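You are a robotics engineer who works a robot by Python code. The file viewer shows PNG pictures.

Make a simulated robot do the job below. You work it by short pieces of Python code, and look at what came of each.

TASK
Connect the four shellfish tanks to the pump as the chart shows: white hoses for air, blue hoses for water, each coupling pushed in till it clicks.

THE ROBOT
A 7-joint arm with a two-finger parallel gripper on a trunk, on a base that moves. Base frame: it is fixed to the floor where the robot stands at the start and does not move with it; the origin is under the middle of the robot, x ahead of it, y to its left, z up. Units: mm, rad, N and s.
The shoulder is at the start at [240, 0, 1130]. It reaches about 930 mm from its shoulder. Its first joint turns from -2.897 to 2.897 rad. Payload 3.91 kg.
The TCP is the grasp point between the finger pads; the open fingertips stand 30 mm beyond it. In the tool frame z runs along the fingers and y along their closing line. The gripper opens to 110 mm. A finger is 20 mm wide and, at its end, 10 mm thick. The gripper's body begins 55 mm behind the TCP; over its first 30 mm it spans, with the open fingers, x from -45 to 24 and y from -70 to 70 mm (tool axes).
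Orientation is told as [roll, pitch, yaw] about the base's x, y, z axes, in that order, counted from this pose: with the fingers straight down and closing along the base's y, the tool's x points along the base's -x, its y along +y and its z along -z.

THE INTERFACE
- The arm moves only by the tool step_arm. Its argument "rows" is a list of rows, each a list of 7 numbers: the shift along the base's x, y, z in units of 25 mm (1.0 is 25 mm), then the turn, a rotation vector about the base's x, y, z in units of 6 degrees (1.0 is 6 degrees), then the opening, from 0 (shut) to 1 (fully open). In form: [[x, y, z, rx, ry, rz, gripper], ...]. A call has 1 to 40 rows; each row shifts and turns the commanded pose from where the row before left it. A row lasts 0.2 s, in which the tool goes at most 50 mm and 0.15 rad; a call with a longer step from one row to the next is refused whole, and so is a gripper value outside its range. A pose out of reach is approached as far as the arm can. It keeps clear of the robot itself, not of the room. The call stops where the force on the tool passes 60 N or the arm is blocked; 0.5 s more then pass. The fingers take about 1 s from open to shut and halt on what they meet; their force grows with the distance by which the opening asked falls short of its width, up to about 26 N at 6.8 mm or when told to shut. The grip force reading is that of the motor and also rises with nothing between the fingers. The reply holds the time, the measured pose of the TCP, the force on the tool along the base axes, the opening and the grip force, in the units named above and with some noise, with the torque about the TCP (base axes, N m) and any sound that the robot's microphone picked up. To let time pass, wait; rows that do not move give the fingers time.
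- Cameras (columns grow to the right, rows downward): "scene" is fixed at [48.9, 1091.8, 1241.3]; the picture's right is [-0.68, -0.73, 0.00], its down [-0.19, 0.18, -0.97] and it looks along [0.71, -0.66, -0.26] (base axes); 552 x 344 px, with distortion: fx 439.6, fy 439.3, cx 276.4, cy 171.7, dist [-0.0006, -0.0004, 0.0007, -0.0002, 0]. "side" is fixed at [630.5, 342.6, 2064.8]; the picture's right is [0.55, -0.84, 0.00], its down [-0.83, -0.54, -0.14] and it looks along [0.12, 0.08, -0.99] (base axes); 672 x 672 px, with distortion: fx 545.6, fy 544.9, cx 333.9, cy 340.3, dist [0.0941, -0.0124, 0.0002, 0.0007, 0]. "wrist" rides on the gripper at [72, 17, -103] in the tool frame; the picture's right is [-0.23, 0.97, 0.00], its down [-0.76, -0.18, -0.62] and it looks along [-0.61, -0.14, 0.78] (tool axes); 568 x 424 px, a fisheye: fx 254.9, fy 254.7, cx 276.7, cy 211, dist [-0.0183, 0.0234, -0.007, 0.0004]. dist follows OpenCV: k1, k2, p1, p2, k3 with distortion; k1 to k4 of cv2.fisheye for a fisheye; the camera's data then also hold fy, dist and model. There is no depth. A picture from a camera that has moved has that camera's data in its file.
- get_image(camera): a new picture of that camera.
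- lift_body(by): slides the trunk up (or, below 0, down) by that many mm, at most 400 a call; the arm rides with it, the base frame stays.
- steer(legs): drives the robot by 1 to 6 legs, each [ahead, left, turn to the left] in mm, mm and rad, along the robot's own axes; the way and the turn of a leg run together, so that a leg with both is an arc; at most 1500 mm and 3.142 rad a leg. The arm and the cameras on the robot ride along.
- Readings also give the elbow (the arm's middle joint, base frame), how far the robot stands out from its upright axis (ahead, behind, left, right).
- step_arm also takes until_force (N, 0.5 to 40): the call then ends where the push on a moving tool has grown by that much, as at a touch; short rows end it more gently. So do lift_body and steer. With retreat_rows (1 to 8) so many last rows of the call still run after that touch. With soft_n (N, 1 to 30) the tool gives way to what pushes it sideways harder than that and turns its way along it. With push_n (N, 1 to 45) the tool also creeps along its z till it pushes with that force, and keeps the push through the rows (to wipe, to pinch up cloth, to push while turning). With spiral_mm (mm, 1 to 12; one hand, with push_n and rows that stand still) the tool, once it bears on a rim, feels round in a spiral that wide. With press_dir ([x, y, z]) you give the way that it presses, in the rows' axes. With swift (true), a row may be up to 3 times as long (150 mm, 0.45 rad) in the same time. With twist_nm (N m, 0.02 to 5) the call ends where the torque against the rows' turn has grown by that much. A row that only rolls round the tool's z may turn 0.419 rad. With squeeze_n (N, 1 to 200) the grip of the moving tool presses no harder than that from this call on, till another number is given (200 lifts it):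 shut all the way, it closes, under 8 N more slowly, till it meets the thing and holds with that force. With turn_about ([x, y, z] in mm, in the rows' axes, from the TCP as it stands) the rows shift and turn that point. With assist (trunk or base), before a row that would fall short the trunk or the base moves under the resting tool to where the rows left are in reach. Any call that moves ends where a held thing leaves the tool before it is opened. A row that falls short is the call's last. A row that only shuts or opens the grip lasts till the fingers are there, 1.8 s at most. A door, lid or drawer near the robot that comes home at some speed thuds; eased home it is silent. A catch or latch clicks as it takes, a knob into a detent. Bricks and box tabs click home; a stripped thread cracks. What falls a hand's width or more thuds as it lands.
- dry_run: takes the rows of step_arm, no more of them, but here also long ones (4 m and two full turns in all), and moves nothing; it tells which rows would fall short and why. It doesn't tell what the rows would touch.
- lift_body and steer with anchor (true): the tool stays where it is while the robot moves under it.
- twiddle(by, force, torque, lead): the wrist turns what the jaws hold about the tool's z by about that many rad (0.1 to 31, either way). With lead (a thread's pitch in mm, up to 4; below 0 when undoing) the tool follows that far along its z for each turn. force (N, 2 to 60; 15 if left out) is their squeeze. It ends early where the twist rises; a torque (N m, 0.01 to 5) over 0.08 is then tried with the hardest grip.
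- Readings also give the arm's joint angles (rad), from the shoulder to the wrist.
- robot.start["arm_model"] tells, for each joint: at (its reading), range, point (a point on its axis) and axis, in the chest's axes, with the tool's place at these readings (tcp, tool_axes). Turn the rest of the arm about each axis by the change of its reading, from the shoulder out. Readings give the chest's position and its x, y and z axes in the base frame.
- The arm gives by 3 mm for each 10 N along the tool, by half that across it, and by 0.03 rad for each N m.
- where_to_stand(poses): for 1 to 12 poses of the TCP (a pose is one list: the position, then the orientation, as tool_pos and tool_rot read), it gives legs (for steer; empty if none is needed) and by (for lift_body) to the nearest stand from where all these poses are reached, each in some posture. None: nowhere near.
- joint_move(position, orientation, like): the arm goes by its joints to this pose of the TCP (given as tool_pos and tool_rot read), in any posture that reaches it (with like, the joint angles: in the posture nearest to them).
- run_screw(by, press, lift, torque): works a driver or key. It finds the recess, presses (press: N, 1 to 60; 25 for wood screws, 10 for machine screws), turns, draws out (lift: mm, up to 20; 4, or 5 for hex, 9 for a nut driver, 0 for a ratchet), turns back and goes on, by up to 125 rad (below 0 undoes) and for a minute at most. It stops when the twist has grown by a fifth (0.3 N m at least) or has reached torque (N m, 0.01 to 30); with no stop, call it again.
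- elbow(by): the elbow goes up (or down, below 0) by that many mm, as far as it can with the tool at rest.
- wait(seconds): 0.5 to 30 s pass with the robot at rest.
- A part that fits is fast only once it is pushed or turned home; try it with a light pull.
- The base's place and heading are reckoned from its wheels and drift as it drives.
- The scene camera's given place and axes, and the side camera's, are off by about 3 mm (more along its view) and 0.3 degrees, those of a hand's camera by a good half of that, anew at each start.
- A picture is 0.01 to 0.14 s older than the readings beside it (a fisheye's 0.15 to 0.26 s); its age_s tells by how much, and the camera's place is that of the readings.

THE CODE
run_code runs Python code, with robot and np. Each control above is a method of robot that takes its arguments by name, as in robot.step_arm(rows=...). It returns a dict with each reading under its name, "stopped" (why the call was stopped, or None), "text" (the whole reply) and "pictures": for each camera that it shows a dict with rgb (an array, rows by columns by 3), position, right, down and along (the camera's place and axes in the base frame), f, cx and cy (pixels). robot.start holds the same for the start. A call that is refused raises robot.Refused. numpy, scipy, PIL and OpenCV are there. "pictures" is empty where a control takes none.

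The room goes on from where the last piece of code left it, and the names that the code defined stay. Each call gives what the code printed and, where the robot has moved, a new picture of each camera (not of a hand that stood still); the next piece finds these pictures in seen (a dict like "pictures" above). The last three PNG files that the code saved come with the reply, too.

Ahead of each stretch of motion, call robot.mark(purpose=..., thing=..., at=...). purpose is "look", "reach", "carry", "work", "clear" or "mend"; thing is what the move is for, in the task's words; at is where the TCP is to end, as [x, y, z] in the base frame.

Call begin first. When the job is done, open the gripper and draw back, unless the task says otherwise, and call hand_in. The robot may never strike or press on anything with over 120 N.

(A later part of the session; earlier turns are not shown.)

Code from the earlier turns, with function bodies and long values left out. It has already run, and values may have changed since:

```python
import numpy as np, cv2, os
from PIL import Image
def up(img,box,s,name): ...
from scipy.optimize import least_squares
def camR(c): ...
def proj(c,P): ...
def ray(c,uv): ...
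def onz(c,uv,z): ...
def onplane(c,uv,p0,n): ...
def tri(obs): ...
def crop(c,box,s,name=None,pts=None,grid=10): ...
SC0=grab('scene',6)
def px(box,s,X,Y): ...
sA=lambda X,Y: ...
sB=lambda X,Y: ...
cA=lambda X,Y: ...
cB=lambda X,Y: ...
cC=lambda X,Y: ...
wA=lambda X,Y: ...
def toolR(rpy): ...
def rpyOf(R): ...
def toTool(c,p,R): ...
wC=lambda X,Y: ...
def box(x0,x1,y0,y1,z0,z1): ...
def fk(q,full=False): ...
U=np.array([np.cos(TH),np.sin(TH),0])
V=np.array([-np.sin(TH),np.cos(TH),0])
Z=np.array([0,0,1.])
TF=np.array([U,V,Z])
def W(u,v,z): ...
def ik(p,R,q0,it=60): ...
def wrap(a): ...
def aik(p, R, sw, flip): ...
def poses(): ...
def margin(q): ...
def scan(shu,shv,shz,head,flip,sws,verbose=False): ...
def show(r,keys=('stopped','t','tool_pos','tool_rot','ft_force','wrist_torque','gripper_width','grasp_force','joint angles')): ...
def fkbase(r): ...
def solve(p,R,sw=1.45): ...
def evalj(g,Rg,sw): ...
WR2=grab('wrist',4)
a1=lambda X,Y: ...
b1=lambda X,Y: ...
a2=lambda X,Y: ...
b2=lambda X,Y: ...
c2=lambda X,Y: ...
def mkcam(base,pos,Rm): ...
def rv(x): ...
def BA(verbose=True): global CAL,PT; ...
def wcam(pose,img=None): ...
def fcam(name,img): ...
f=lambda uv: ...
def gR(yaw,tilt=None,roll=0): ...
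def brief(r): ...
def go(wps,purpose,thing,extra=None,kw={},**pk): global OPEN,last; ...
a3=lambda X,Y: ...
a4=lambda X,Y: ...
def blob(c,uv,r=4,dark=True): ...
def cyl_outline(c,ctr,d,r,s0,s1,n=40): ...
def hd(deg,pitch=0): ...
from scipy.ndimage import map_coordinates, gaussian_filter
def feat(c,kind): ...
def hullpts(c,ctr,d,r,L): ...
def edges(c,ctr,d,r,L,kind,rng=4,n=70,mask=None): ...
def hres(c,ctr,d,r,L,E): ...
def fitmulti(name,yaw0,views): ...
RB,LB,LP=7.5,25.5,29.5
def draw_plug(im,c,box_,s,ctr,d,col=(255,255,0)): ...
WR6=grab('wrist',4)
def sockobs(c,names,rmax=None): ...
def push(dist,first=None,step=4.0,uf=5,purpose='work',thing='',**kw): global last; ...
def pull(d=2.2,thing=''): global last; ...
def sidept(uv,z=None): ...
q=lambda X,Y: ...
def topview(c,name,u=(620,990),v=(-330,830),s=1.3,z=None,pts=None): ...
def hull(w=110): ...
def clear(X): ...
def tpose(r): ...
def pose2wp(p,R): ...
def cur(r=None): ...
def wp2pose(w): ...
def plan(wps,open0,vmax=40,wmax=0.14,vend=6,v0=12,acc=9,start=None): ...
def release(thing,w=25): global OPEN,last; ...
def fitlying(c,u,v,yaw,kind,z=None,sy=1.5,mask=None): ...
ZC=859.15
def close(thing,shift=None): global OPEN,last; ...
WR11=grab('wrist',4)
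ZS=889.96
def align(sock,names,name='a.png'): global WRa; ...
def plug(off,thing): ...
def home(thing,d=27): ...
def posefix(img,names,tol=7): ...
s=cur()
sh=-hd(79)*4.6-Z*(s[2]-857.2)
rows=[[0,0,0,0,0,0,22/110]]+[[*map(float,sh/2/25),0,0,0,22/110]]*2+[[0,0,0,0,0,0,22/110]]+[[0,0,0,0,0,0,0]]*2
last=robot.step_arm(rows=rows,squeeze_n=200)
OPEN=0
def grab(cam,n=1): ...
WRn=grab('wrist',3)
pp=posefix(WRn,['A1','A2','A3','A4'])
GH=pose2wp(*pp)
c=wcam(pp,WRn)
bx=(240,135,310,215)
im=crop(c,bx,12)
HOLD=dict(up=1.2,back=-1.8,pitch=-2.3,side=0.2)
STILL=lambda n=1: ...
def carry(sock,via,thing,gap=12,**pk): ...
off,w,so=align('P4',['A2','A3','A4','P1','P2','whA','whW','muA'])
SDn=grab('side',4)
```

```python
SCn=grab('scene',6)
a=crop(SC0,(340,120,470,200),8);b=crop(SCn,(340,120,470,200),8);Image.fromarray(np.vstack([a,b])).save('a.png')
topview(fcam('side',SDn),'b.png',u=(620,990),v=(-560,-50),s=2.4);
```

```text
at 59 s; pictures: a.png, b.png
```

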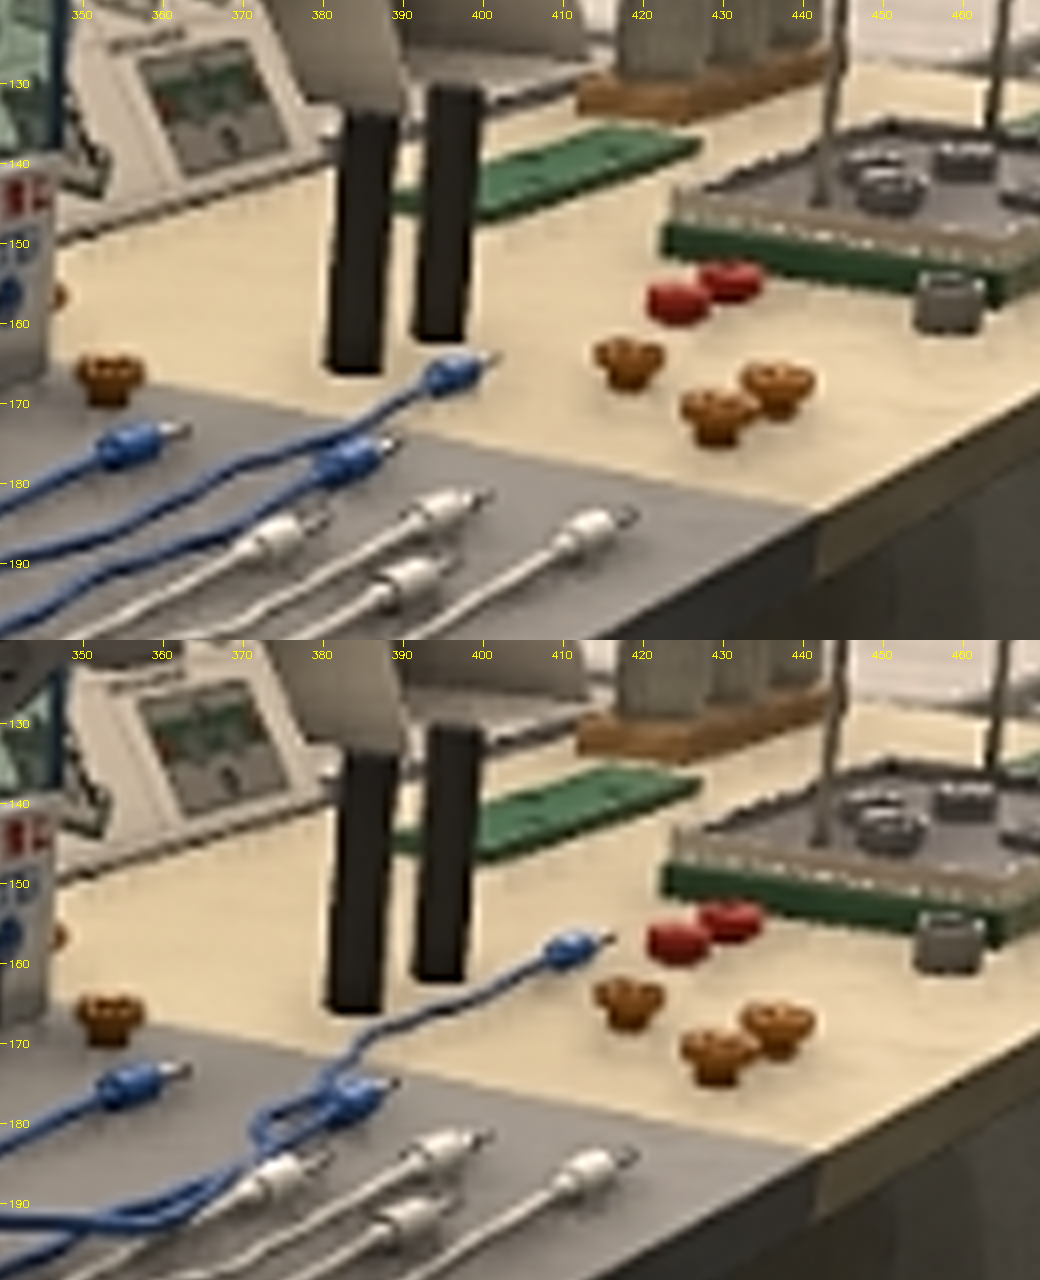

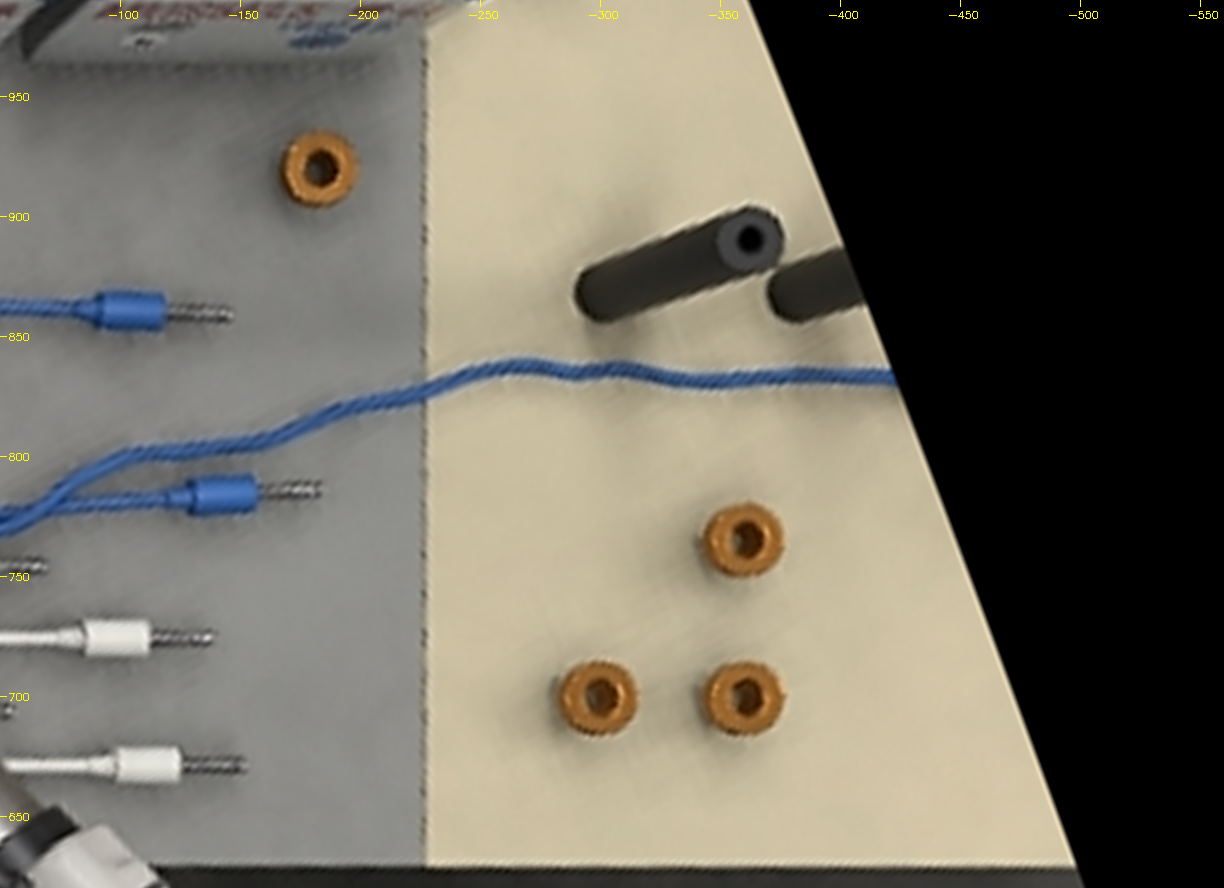

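```python
def plug(off,thing):
    first=V*off[1]+Z*off[2]
    r=push(off[0]+8,first=first,uf=5,step=3.5,thing=thing)
    if r['stopped']: print('BLOCKED at entry');return False
    return home(thing,27)
ok=plug(off,'blue whelks hose coupling in pump water socket 4')
off,w,so=align('P4',['A2','A3','A4','P1','P2','whA','whW','muA'])
SDn=grab('side',4);topview(fcam('side',SDn),'b.png');
```

```text
stopped None | at [928.45 150.   888.82   0.02  32.22  -0.32] | F [-1.1, -0.7, 0.2] M [-0.02, 0.0, -0.02] | w 14.6 gf 26.0 | q [1.054, 1.731, -1.801, 1.852, 1.225, -0.899, 0.869] ch [203.3, 308.2, 1127.1]
   >> joints allow a turn about the tool's z of: [4.538, -4.014]
   F table [-1.16 -0.59  0.2 ]
stopped stopped in row 8: the force on the tool changed by as much as was asked; the commanded pose now lies on the row's line, as far along as the tool got | at [948.8  150.75 890.01  -0.05  32.21  -0.19] | F [-2.5, 0.5, 1.9] M [0.03, 0.02, -0.03] | w 14.6 gf 26.0 | q [1.009, 1.714, -1.803, 1.777, 1.244, -0.895, 0.834] ch [204.0, 309.0, 1131.3]
   >> joints allow a turn about the tool's z of: [4.363, -3.84]
   >> heard: snap
   >> stopped in row 8: the force on the tool changed by as much as was asked; the commanded pose now lies on the row's line, as far along as the tool got
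   F table [-2.44  0.75  1.9 ]
stopped None | at [949.12 150.46 890.03  -0.01  32.52  -0.23] | F [5.9, 1.8, -0.7] M [0.0, -0.12, 0.02] | w 14.6 gf 26.2 | q [1.012, 1.714, -1.803, 1.782, 1.236, -0.892, 0.84] ch [205.0, 308.7, 1131.5]
   >> mean force: [5.6, 1.63, -0.42]
   >> joints allow a turn about the tool's z of: [4.538, -4.014]
moved back -0.32287576647740934
[('A2', [4.1, -0.6]), ('A3', [0.8, 0.5]), ('A4', [0.8, 0.8]), ('P1', [0.8, 1.0]), ('P2', [0.8, 1.1]), ('whA', [1.5, 0.7]), ('whW', [1.0, 0.6]), ('muA', [0.3, 0.4])]
pose by sockets [948.78 149.84 889.45  -0.09  32.52  -0.25] res [-3.49  1.19 -0.09  0.15 -0.   -0.13  0.13 -0.22  0.3  -0.28 -0.48 -0.01 -0.17  0.02  0.36  0.15]
socket minus tip [-28.2   -0.56  -0.85]
at 64 s; pictures: scene, wrist, side, a.png, b.png
```

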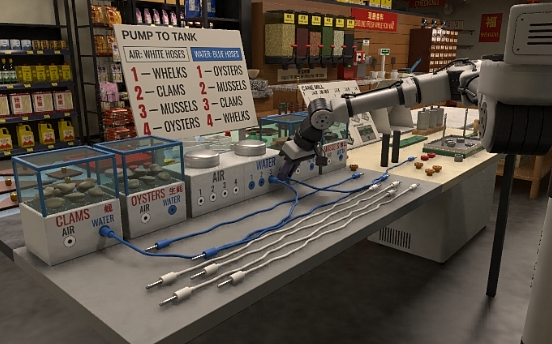

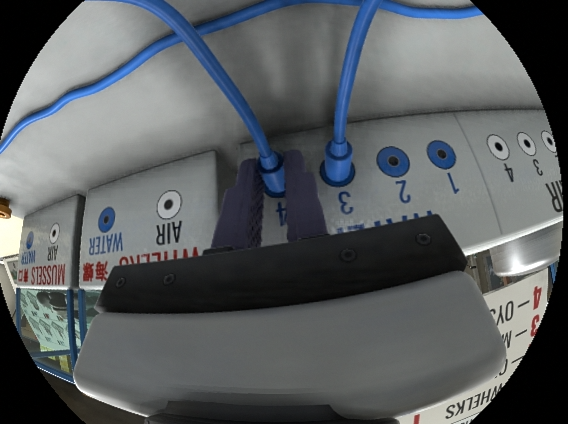

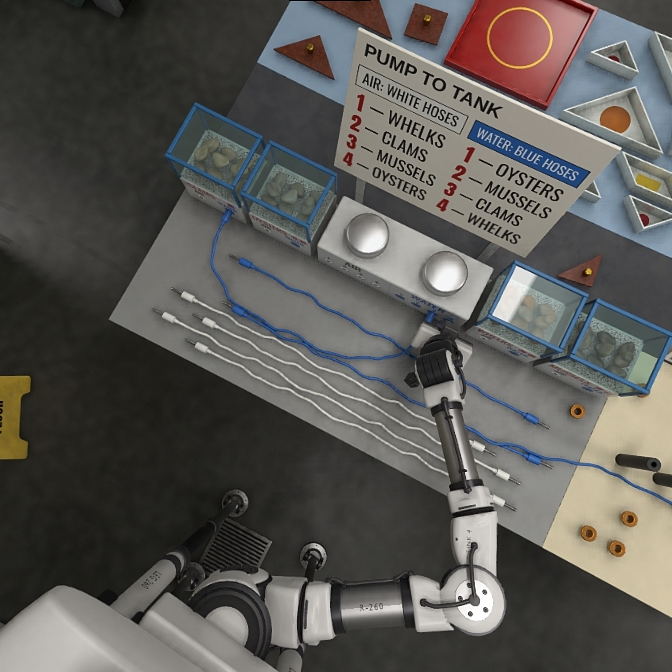

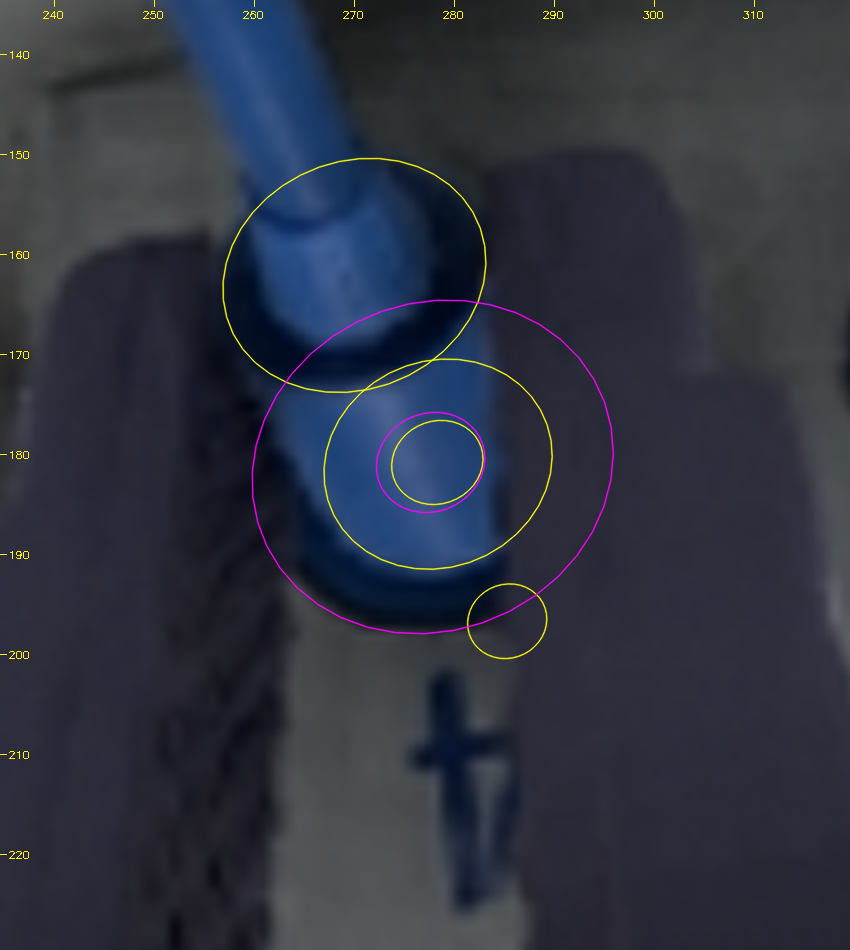

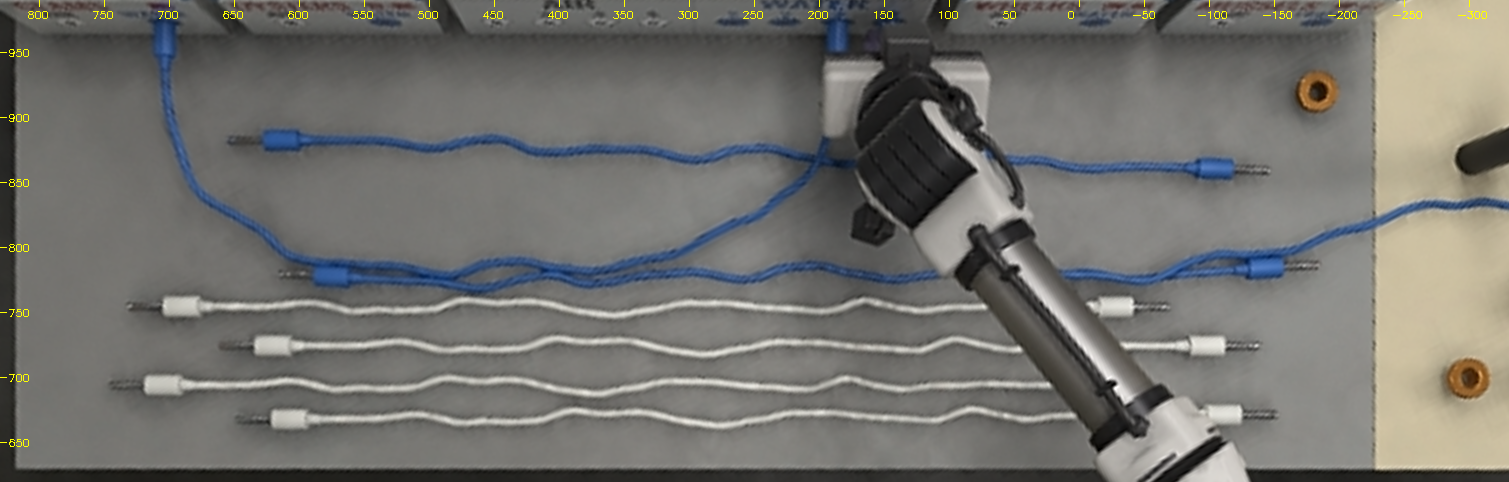

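```python
def locate(u,v,yaw,kind,img=None,name=None):
    img=img or grab('side',5);c=fcam('side',img)
    x=np.array([u,v,yaw],float)
    for rng in(3,2,1.5):
        E=edges(c,W(x[0],x[1],ZC),hd(x[2]),RB,LB,kind,rng=rng)
        s=least_squares(lambda y:np.r_[hres(c,W(y[0],y[1],ZC),hd(y[2]),RB,LB,E),(y[2]-yaw)/2],x,loss='soft_l1',f_scale=0.3);x=s.x
    print('side fit',x,len(E))
    if name:
        tip=x[:2]+42*np.array([np.cos(np.radians(x[2])),np.sin(np.radians(x[2]))])
        topview(c,name,u=(x[0]-60,x[0]+60),v=(x[1]-100,x[1]+100),s=6,z=ZC,pts=[x[:2],tip])
    return x
ZG=857.2
def reach(x,via,thing,w=28,back=0.5,**pk):
    d=np.array([np.cos(np.radians(x[2])),np.sin(np.radians(x[2]))]);g=x[:2]+d*back
    wps=via+[[g[0],g[1],ZG+22,x[2],30,w],[g[0],g[1],ZG+0.6,x[2],30,w]]
    rows,X=plan(wps,OPEN,vend=3);t=robot.dry_run(rows=rows)['text']
    if 'every row' not in t: print(t);return None
    return go(wps,'reach',thing,vend=3,extra=[[0,0,0,0,0,0,w/110]],**pk)
def atgrasp(x,kind,names=(),name='a.png'):
    global WRn
    WRn=grab('wrist',3);pp=posefix(WRn,names,5);w=pose2wp(*pp);c=wcam(pp,WRn)
    y=fitlying(c,x[0],x[1],x[2],kind,mask=lambda p:True)
    d=hd(w[3]);rel=W(y[0],y[1],0)-W(w[0],w[1],0);print('coupling ahead %.1f left %.1f, grip z %.1f'%(rel@d,rel@np.cross(Z,d),w[2]))
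    bx=(215,110,335,225);im=crop(c,bx,8);draw_plug(im,c,bx,8,W(y[0],y[1],ZC),hd(y[2]));Image.fromarray(im).save(name)
    return w,y
x=locate(861,-103,-91,'B',name='b.png')
release('blue whelks hose coupling in pump water socket 4',24)
s=cur()
r=reach(x,[[s[0]-14,s[1],s[2]+30,0,31,24],[885,60,935,-40,30,28]],'right coupling of the blue mussels hose')
w,y=atgrasp(x,'B',['whW','muA'])
```

```text
side fit [ 860.4  -101.84  -91.56] 54
stopped None | at [949.07 150.87 890.32   0.04  32.56  -0.18] | F [-0.3, 0.2, -0.1] M [0.01, 0.01, -0.03] | w 23.6 gf 0.0 | q [1.012, 1.712, -1.801, 1.782, 1.236, -0.892, 0.838] ch [204.6, 308.6, 1131.5]
   >> mean force: [0.2, 0.26, 0.08]
   >> joints allow a turn about the tool's z of: [4.363, -4.014]
19 rows, clearance (8.8, 1.2)
stopped None | at [ 858.89 -102.61  857.72  -91.6    29.71   -0.15] | F [-0.2, 0.7, -0.2] M [0.0, 0.02, -0.01] | w 27.6 gf 0.0 | q [1.021, 1.693, -1.913, 1.405, 1.251, -1.426, 1.948] ch [204.9, 308.6, 1132.7]
   >> joints allow a turn about the tool's z of: [1.047, -4.887]
[('muA', [-0.0, -0.4])]
pose by sockets [ 858.85 -102.7   857.9   -91.61   29.71   -0.14] res [-0.    0.03]
fit [ 860.87 -100.76  -92.03] rms 0.31 50
coupling ahead -2.0 left 2.0, grip z 857.9
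at 69 s; pictures: scene, wrist, side, b.png, a.png
```

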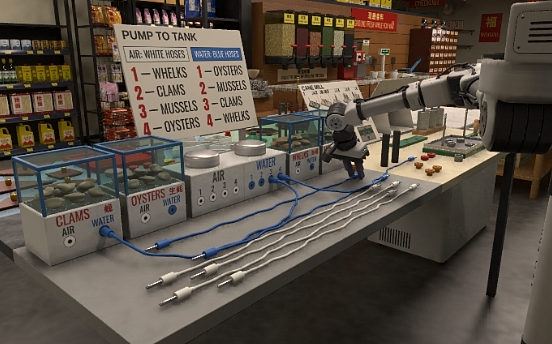

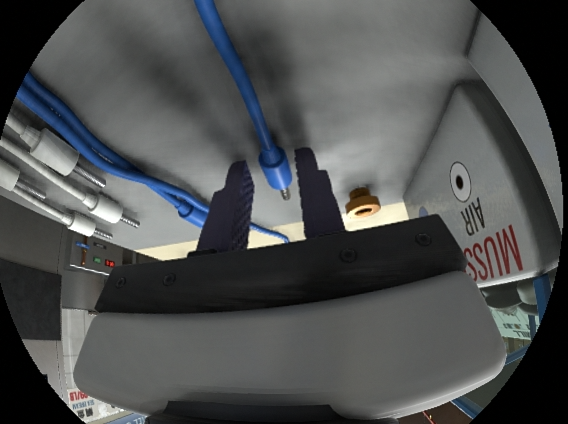

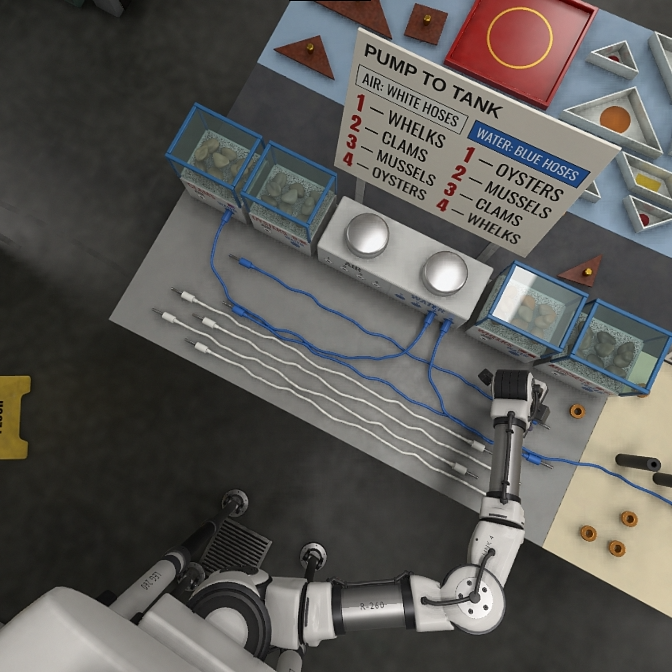

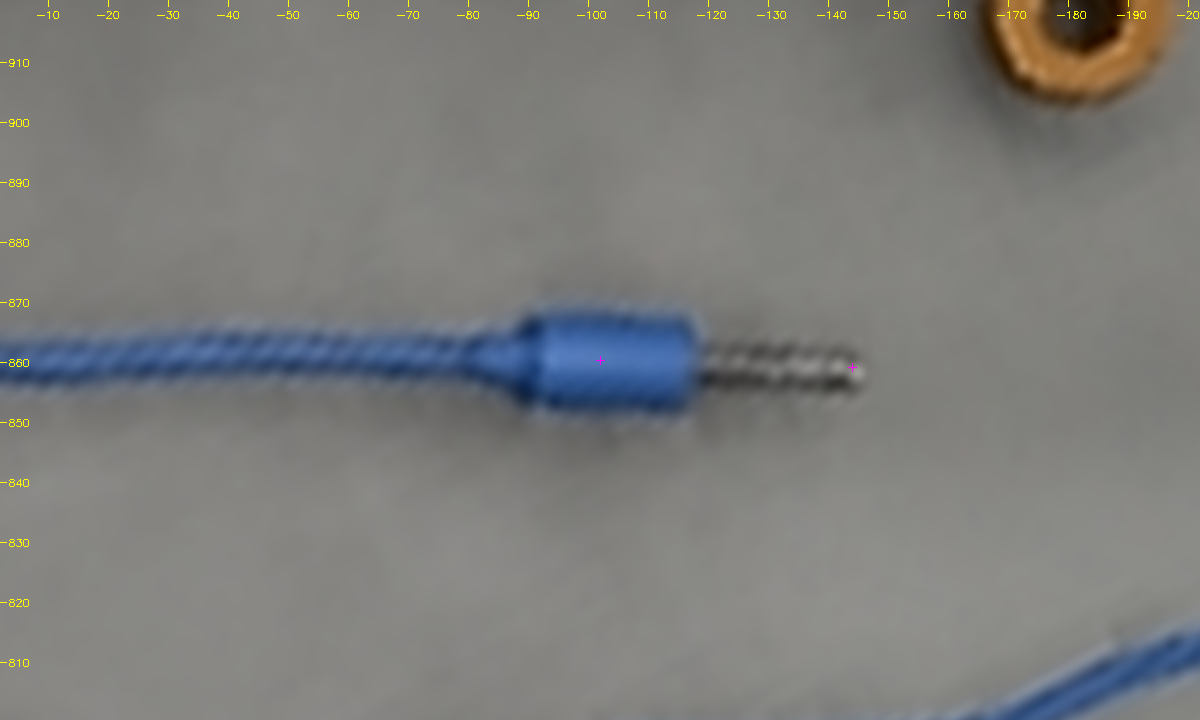

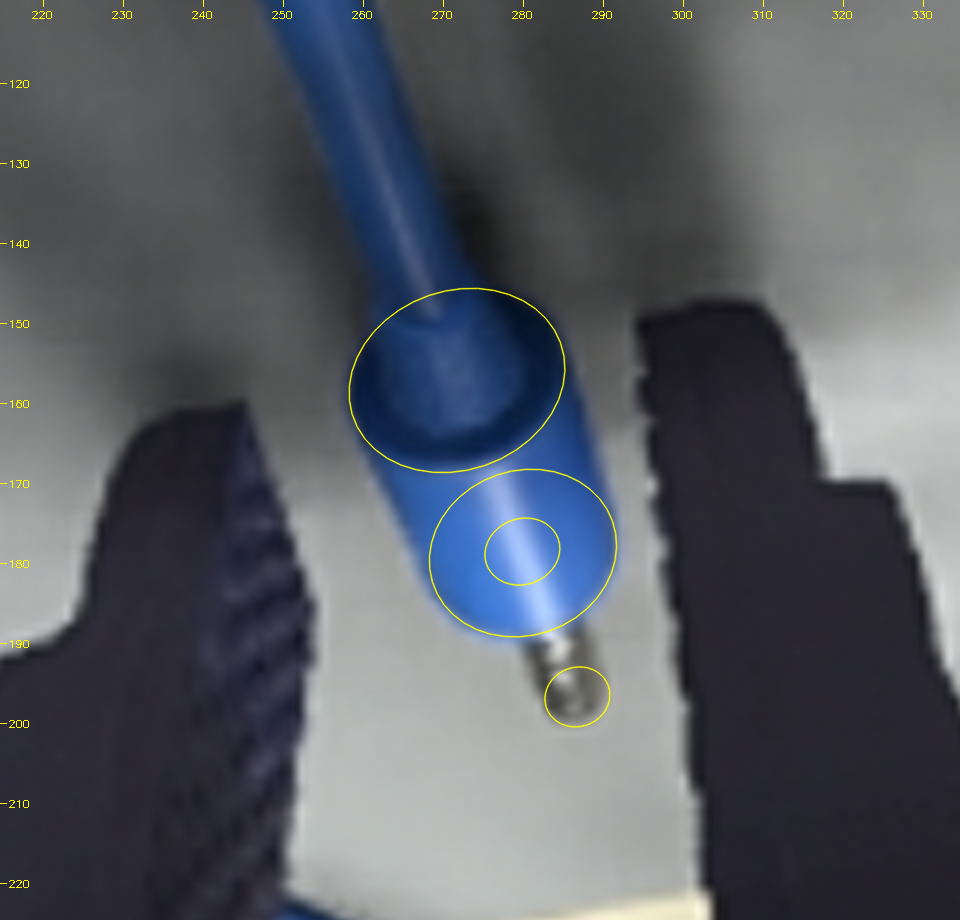

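```python
def front_edge(img,kind):
    """row of the body's front top edge along column 276"""
    F=feat(img,kind)[:,274:279].mean(1);ys=np.arange(183,200);g=-(F[ys+1]-F[ys-1]);j=g.argmax()
    w=np.clip(g[max(0,j-2):j+3]-0.3*g[j],0,None);return float(ys[max(0,j-2):j+3]@w/w.sum())
def model_front(up,back,pitch=0):
    w=np.array([900,0,890,0,30,0.]);c=wcam(wp2pose(w));d=hd(0,pitch);ctr=W(*w[:3])+Z*up-d*back+V*0.2
    r=cyl_outline(c,ctr,d,RB,LB/2,LB/2,200)[0];r=r[np.abs(r[:,0]-276)<1.5];return r[:,1].max()
print('hold2 model',model_front(0.7,0.8),'img',front_edge(WR11,'B'))
FB=front_edge(WR11,'B')-model_front(0.7,0.8)
def grip(w,y,kind,thing,names=(),want=0.5):
    global HOLD,WRn
    d=hd(w[3]);rel=W(y[0],y[1],0)-W(w[0],w[1],0)
    sh=d*(rel@d+want)+Z*min(0,ZG-w[2])
    close(thing,sh if np.linalg.norm(sh)>1.0 else None)
    WRn=grab('wrist',3);w=pose2wp(*posefix(WRn,names,5));up=ZC-w[2]-0.4;f=front_edge(WRn,kind)
    bs=np.linspace(-8,8,33);back=float(np.interp(-(f-FB),[-model_front(up,b) for b in bs],bs))
    HOLD=dict(up=up,back=back,pitch=w[4]*-1+30,side=0.2);print('front',f,HOLD)
th='right coupling of the blue mussels hose'
grip(w,y,'B',th,['muA'])
r=carry('muW',[[860,-108,888,-86,30,0],[868,-160,912,-35,30,0]],'blue mussels hose to the mussels water socket')
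off,w,so=align('muW',['muA','whW','whA'])
SDn=grab('side',4);topview(fcam('side',SDn),'b.png');
```

```text
hold2 model 189.6097212172249 img 190.1011955164425
stopped None | at [ 859.28 -101.46  856.61  -91.59   29.72   -0.05] | F [0.3, -1.3, 1.3] M [0.0, -0.04, 0.02] | w 14.5 gf 27.0 | q [1.021, 1.691, -1.913, 1.408, 1.248, -1.426, 1.953] ch [204.9, 308.6, 1132.7]
   >> mean force: [0.79, -0.14, 1.03]
   >> joints allow a turn about the tool's z of: [1.047, -4.887]
[('muA', [-0.4, 0.0])]
pose by sockets [ 859.47 -101.36  856.67  -91.59   29.72   -0.05] res [ 0.04 -0.  ]
front 192.36808082534884 {'up': np.float64(2.079395695902781), 'back': 0.3399784256152508, 'pitch': np.float64(0.2797574027549601), 'side': 0.2}
18 rows, clearance (45.2, 0.1)
stopped None | at [ 910.98 -168.93  887.5    -0.28   29.95   -0.02] | F [-0.2, 0.4, -0.1] M [0.01, 0.04, -0.03] | w 14.5 gf 25.9 | q [1.243, 1.553, -1.667, 1.155, 1.703, -0.963, -0.223] ch [205.0, 308.6, 1132.5]
   >> joints allow a turn about the tool's z of: [3.316, -2.793]
[('muA', [2.0, 0.0]), ('whW', [1.5, 0.0]), ('whA', [1.0, 0.1])]
pose by sockets [ 911.03 -170.47  887.2    -0.28   29.94   -0.03] res [-0.11 -0.02 -0.09  0.03  0.06 -0.03]
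socket minus tip [11.58  0.82  0.52]
at 75 s; pictures: scene, wrist, side, a.png, b.png
```

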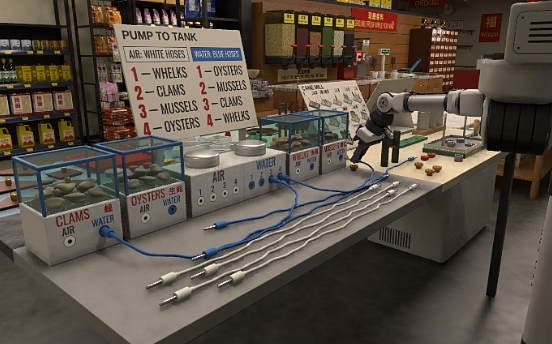

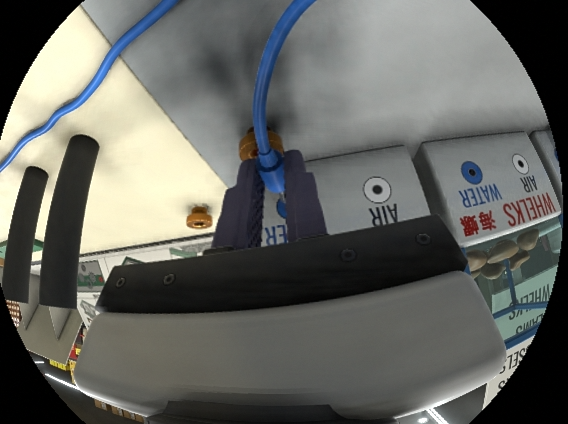

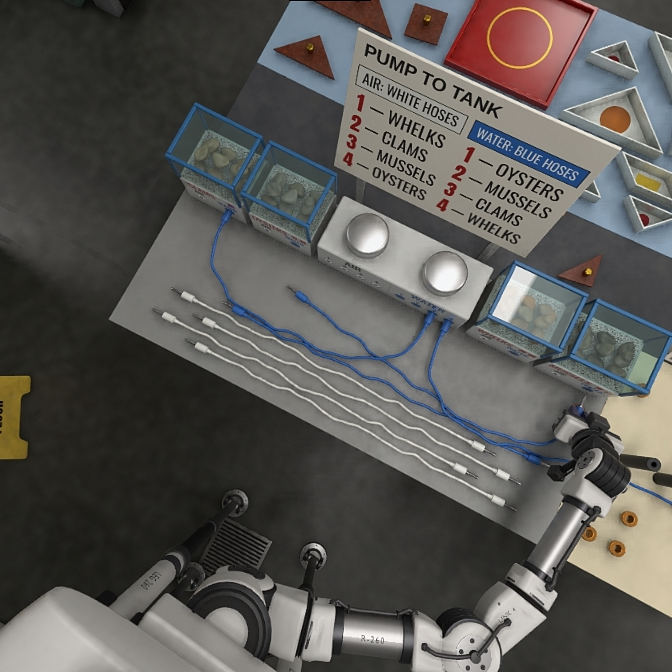

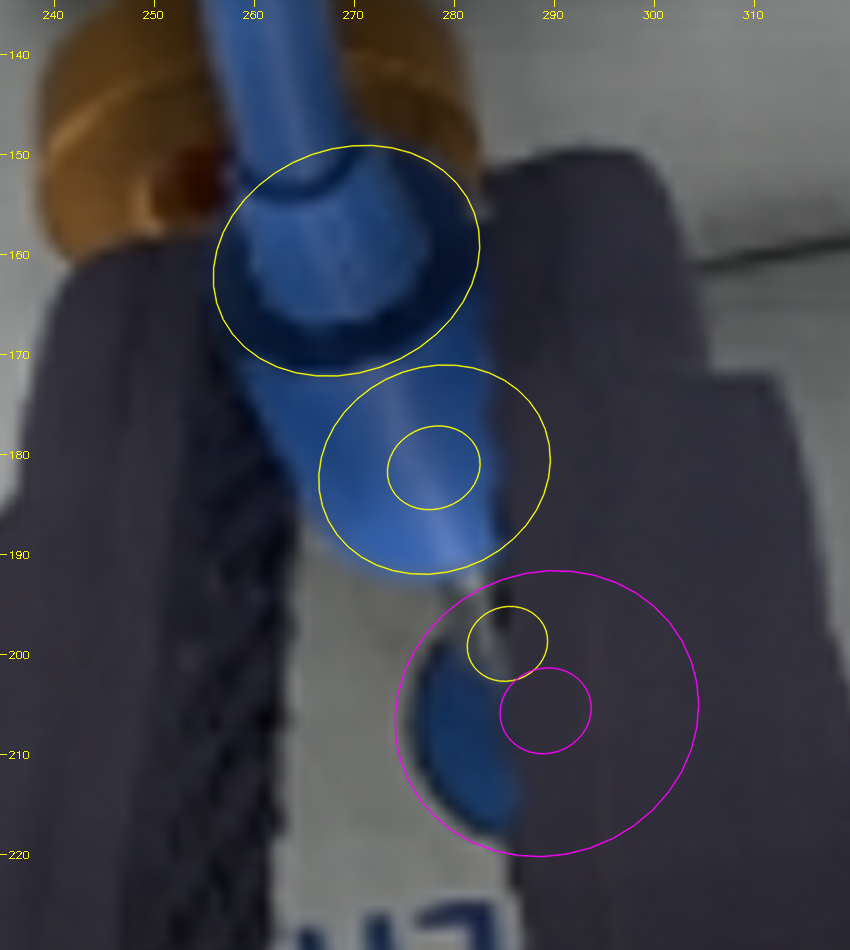

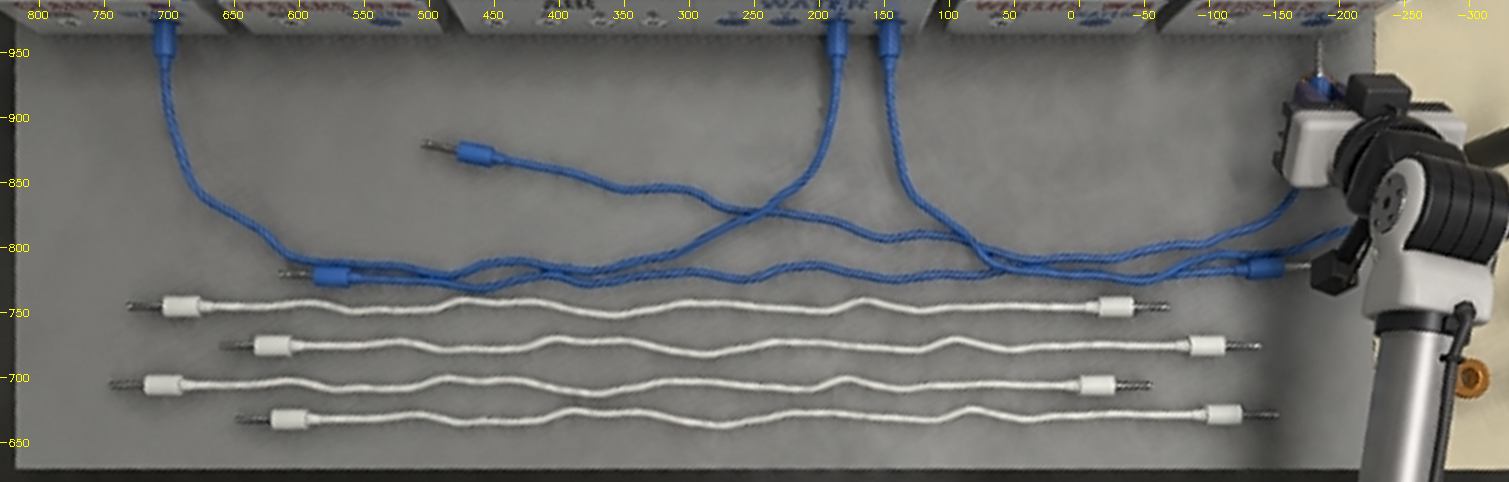

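```python
c=wcam(wp2pose(w),WRa);bx=(260,165,400,230);im=crop(c,bx,10)
for k in('muW','muA'):
    for rr in(12,11):
        ring=cyl_outline(c,PT[k],U,rr,0,0)[0];q_=((ring-np.array(bx[:2]))*10+4.5);cv2.polylines(im,[np.round(q_*16).astype(np.int32)],True,(255,0,255),1,cv2.LINE_AA,4)
Image.fromarray(im).save('a.png')
```

```text
at 75 s; pictures: a.png
```

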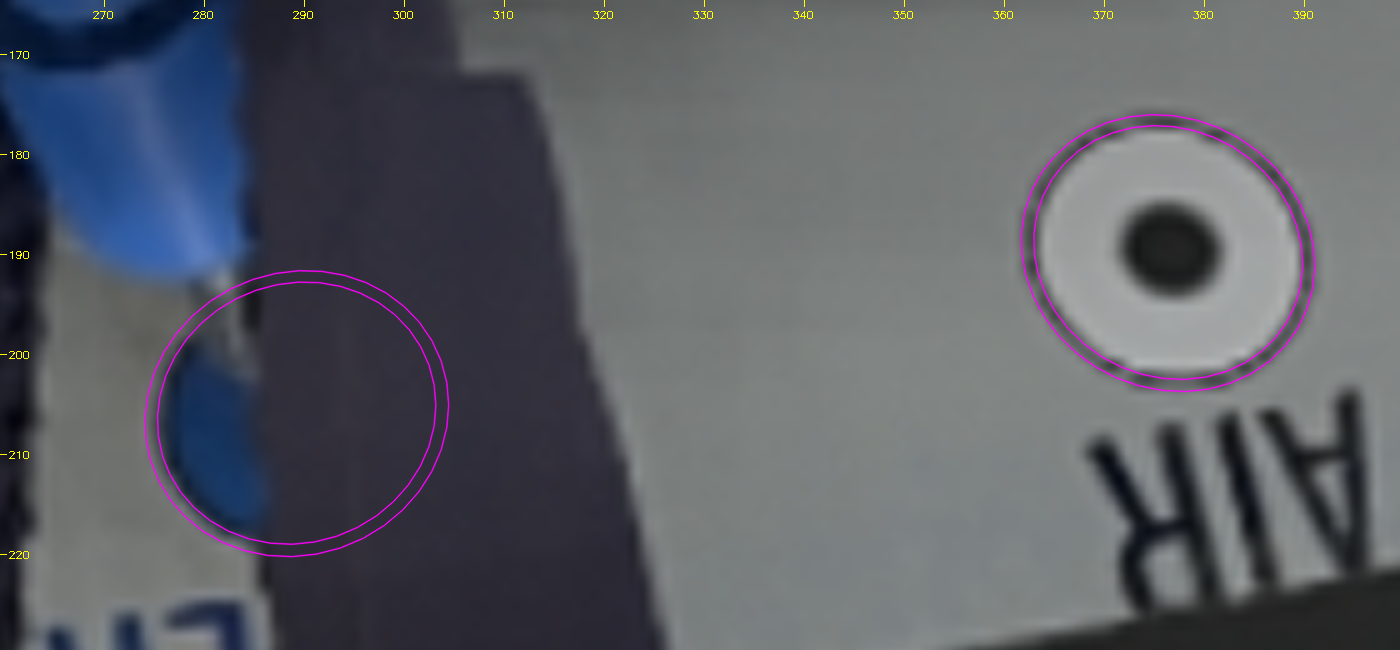

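```python
def ringfit(c,k,a0=0,a1=360,r0=None):
    F=gaussian_filter(c['flt'].mean(2),0.4);P=[]
    for a in np.radians(np.arange(a0,a1,5)):
        rr=np.arange(9,14.5,0.1);pts=PT[k]+np.outer(rr,V*np.cos(a)+Z*np.sin(a));uv=proj(c,pts)
        f=map_coordinates(F,[uv[:,1],uv[:,0]],order=3);g=np.gradient(f);j=g.argmax()
        if 2<j<len(rr)-3: P.append([rr[j]*np.cos(a),rr[j]*np.sin(a)])
    P=np.array(P)
    if r0 is None: s=least_squares(lambda x:np.hypot(*(P-x[:2]).T)-x[2],[0,0,12],loss='soft_l1',f_scale=.2)
    else: s=least_squares(lambda x:np.hypot(*(P-x[:2]).T)-r0,[0,0],loss='soft_l1',f_scale=.2)
    return s.x,len(P),np.sqrt(np.mean(s.fun**2)).round(2)
c=wcam(wp2pose(w),WRa)
print('muA',ringfit(c,'muA'),'whW',ringfit(c,'whW'),'whA',ringfit(c,'whA'))
for r0 in(None,12,11.5,11): print('muW',r0,ringfit(c,'muW',110,215,r0))
c6=dict(CAL['C']['W6']);c6['flt']=WR6['flt'];print('clA',ringfit(c6,'clA'),'oyW',ringfit(c6,'oyW'))
for r0 in(None,12,11.5,11): print('clW',r0,ringfit(c6,'clW',110,215,r0))
c2_=dict(CAL['C']['W2']);c2_['flt']=WR2['flt'];print([ (k,ringfit(c2_,k)) for k in('clA','clW','oyA','oyW')])
```

```text
muA (array([ 0.1 ,  0.06, 11.91]), 72, np.float64(0.11)) whW (array([-0.24,  0.08, 11.71]), 72, np.float64(0.11)) whA (array([-0.29,  0.12, 12.36]), 72, np.float64(0.28))
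muW None (array([ 0.83,  0.02, 11.84]), 20, np.float64(0.2))
muW 12 (array([ 0.99, -0.04]), 20, np.float64(0.2))
muW 11.5 (array([0.46, 0.13]), 20, np.float64(0.2))
muW 11 (array([-0.08,  0.27]), 20, np.float64(0.22))
clA (array([-0.06,  0.12, 11.93]), 72, np.float64(0.16)) oyW (array([ 0.51,  0.08, 11.74]), 72, np.float64(0.15))
clW None (array([ 0.47, -0.01, 11.73]), 21, np.float64(0.13))
clW 12 (array([ 0.75, -0.11]), 21, np.float64(0.13))
clW 11.5 (array([0.23, 0.07]), 21, np.float64(0.13))
clW 11 (array([-0.3 ,  0.25]), 21, np.float64(0.15))
[('clA', (array([ 0.03, -0.27, 13.04]), 48, np.float64(0.65))), ('clW', (array([ 0.18, -0.11, 11.72]), 72, np.float64(0.38))), ('oyA', (array([ 0.1 , -0.1 , 12.49]), 72, np.float64(0.27))), ('oyW', (array([ 0.09,  0.15, 11.71]), 72, np.float64(0.14)))]
at 75 s; pictures: none, as the robot has not moved
```

```python
PT['muW']=PT['muW']+V*0.7
off[1]=1.3
ok=plug(off,'blue mussels hose coupling in the mussels water socket')
off,w,so=align('muW',['muA','whW','whA'])
SDn=grab('side',5);topview(fcam('side',SDn),'b.png');
```

```text
stopped None | at [ 930.11 -168.35  888.41    0.27   29.85    0.01] | F [0.1, 1.4, -0.6] M [0.01, 0.05, 0.07] | w 14.5 gf 26.4 | q [1.18, 1.541, -1.648, 1.066, 1.712, -0.983, -0.262] ch [204.9, 308.7, 1132.5]
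   >> joints allow a turn about the tool's z of: [3.316, -2.618]
   F table [ 0.24  1.38 -0.6 ]
stopped None | at [ 952.2  -168.57  888.61    0.36   29.16    0.24] | F [-14.2, 4.4, 0.4] M [0.11, 0.28, 0.16] | w 14.5 gf 25.9 | q [1.087, 1.527, -1.623, 0.929, 1.721, -1.016, -0.311] ch [203.3, 307.8, 1133.2]
   >> joints allow a turn about the tool's z of: [3.316, -2.618]
   >> heard: snap
   F table [-13.69   5.8    0.4 ]
stopped None | at [ 952.74 -168.04  889.13    0.23   29.5     0.17] | F [-6.7, 2.9, 0.1] M [0.05, 0.13, 0.09] | w 14.5 gf 26.7 | q [1.093, 1.527, -1.621, 0.941, 1.717, -1.009, -0.304] ch [203.8, 307.8, 1133.1]
   >> mean force: [-5.92, 2.9, 0.55]
   >> joints allow a turn about the tool's z of: [3.316, -2.618]
moved back -0.5389009448449542
[('muA', [2.2, 1.5]), ('whW', [1.7, 1.5]), ('whA', [1.4, 1.3])]
pose by sockets [ 952.72 -169.09  887.83    0.22   29.5     0.15] res [-0.06  0.02 -0.04 -0.1  -0.03  0.  ]
socket minus tip [-30.12  -0.22   0.21]
at 80 s; pictures: scene, wrist, side, a.png, b.png
```

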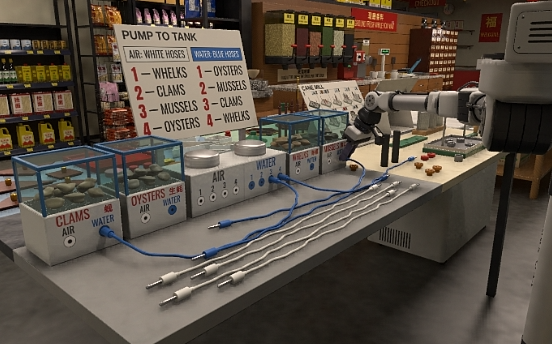

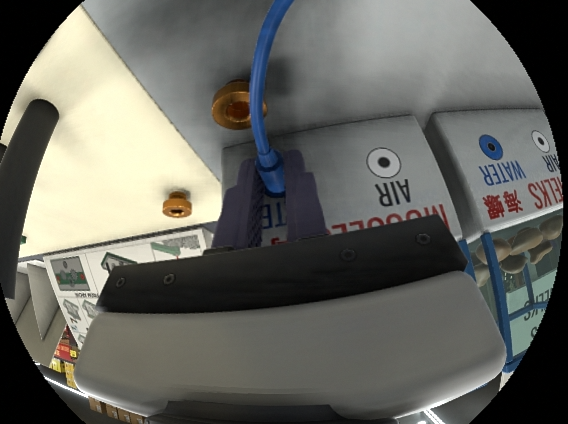

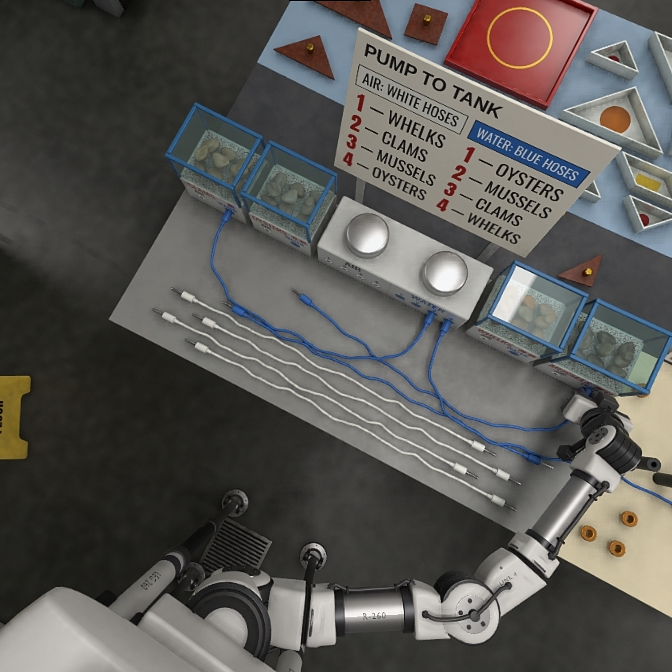

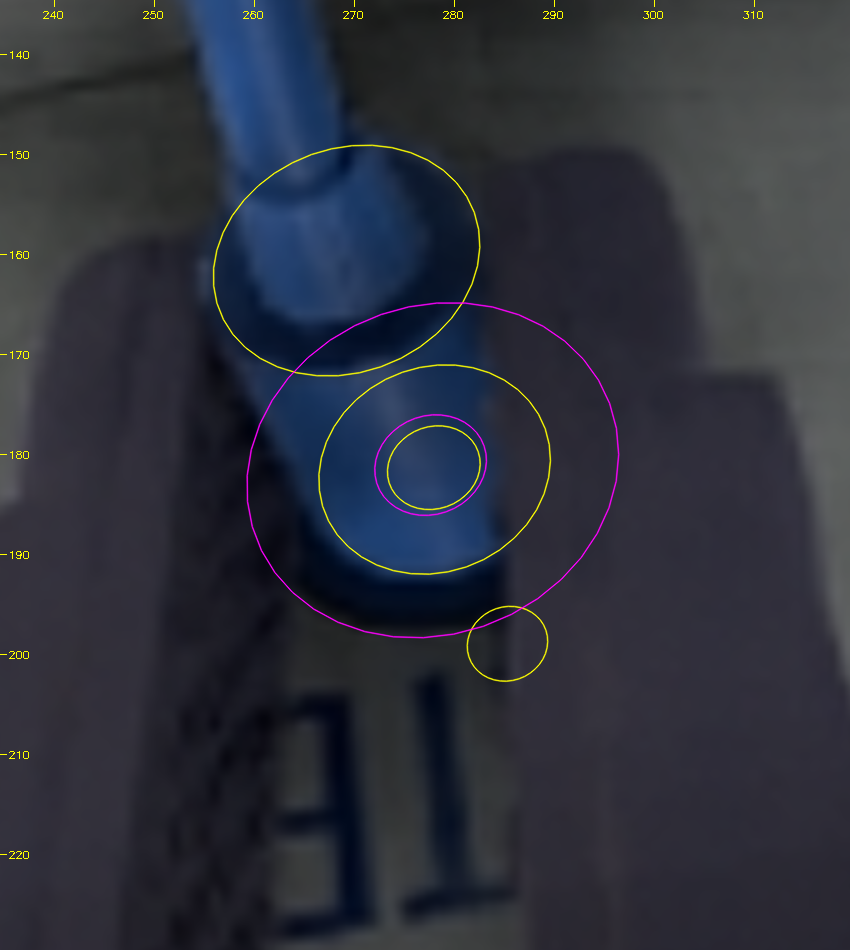

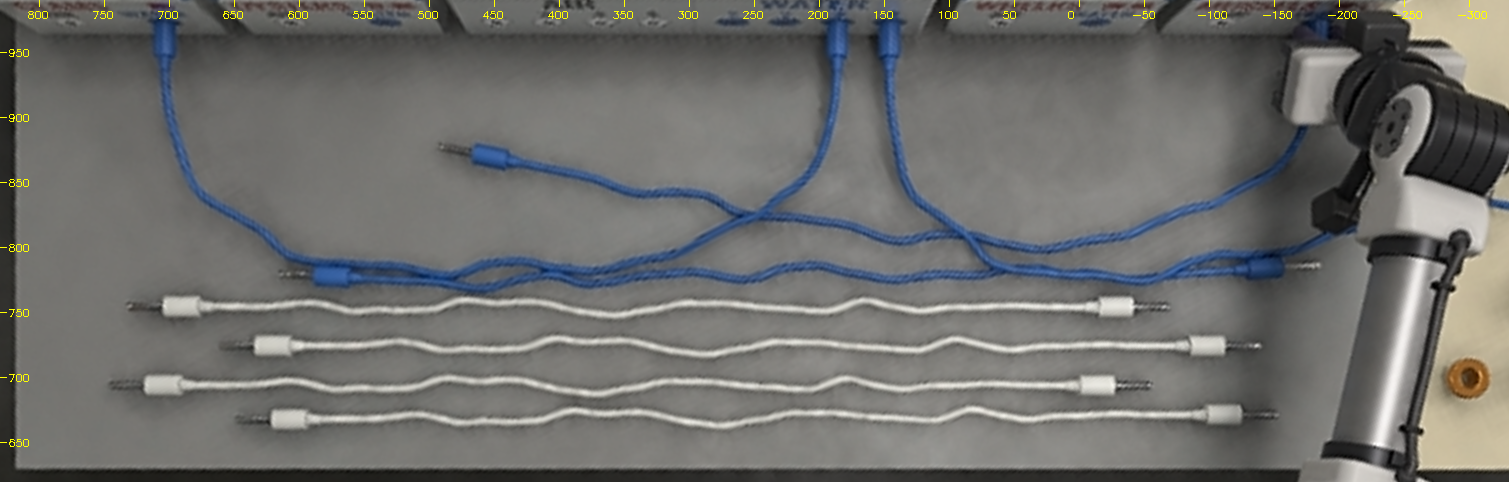

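```python
pull(3.6,'blue mussels hose coupling in the mussels water socket')
def home(thing,d=27):
    r=push(d,step=3.5,uf=13,thing=thing)
    if not('snap' in r['text'] or 'click' in r['text']): print('NO CLICK');return False
    f=-(TF@np.array(r['ft_force']))[0];u0=cur()[0];pull(1.7+0.35*max(f,0),thing);print('moved back',u0-cur()[0]);return True
x=locate(778,575,90,'B',name='a.png')
```

```text
stopped None | at [ 952.65 -168.54  889.43    0.24   30.08    0.07] | F [2.7, 3.1, 0.0] M [0.01, -0.04, 0.06] | w 14.5 gf 26.2 | q [1.103, 1.525, -1.62, 0.955, 1.712, -0.998, -0.3] ch [204.5, 307.8, 1133.9]
   >> mean force: [2.88, 2.71, 0.38]
   >> joints allow a turn about the tool's z of: [3.316, -2.618]
side fit [777.65 573.82  89.02] 32
at 81 s; pictures: scene, wrist, side, a.png
```

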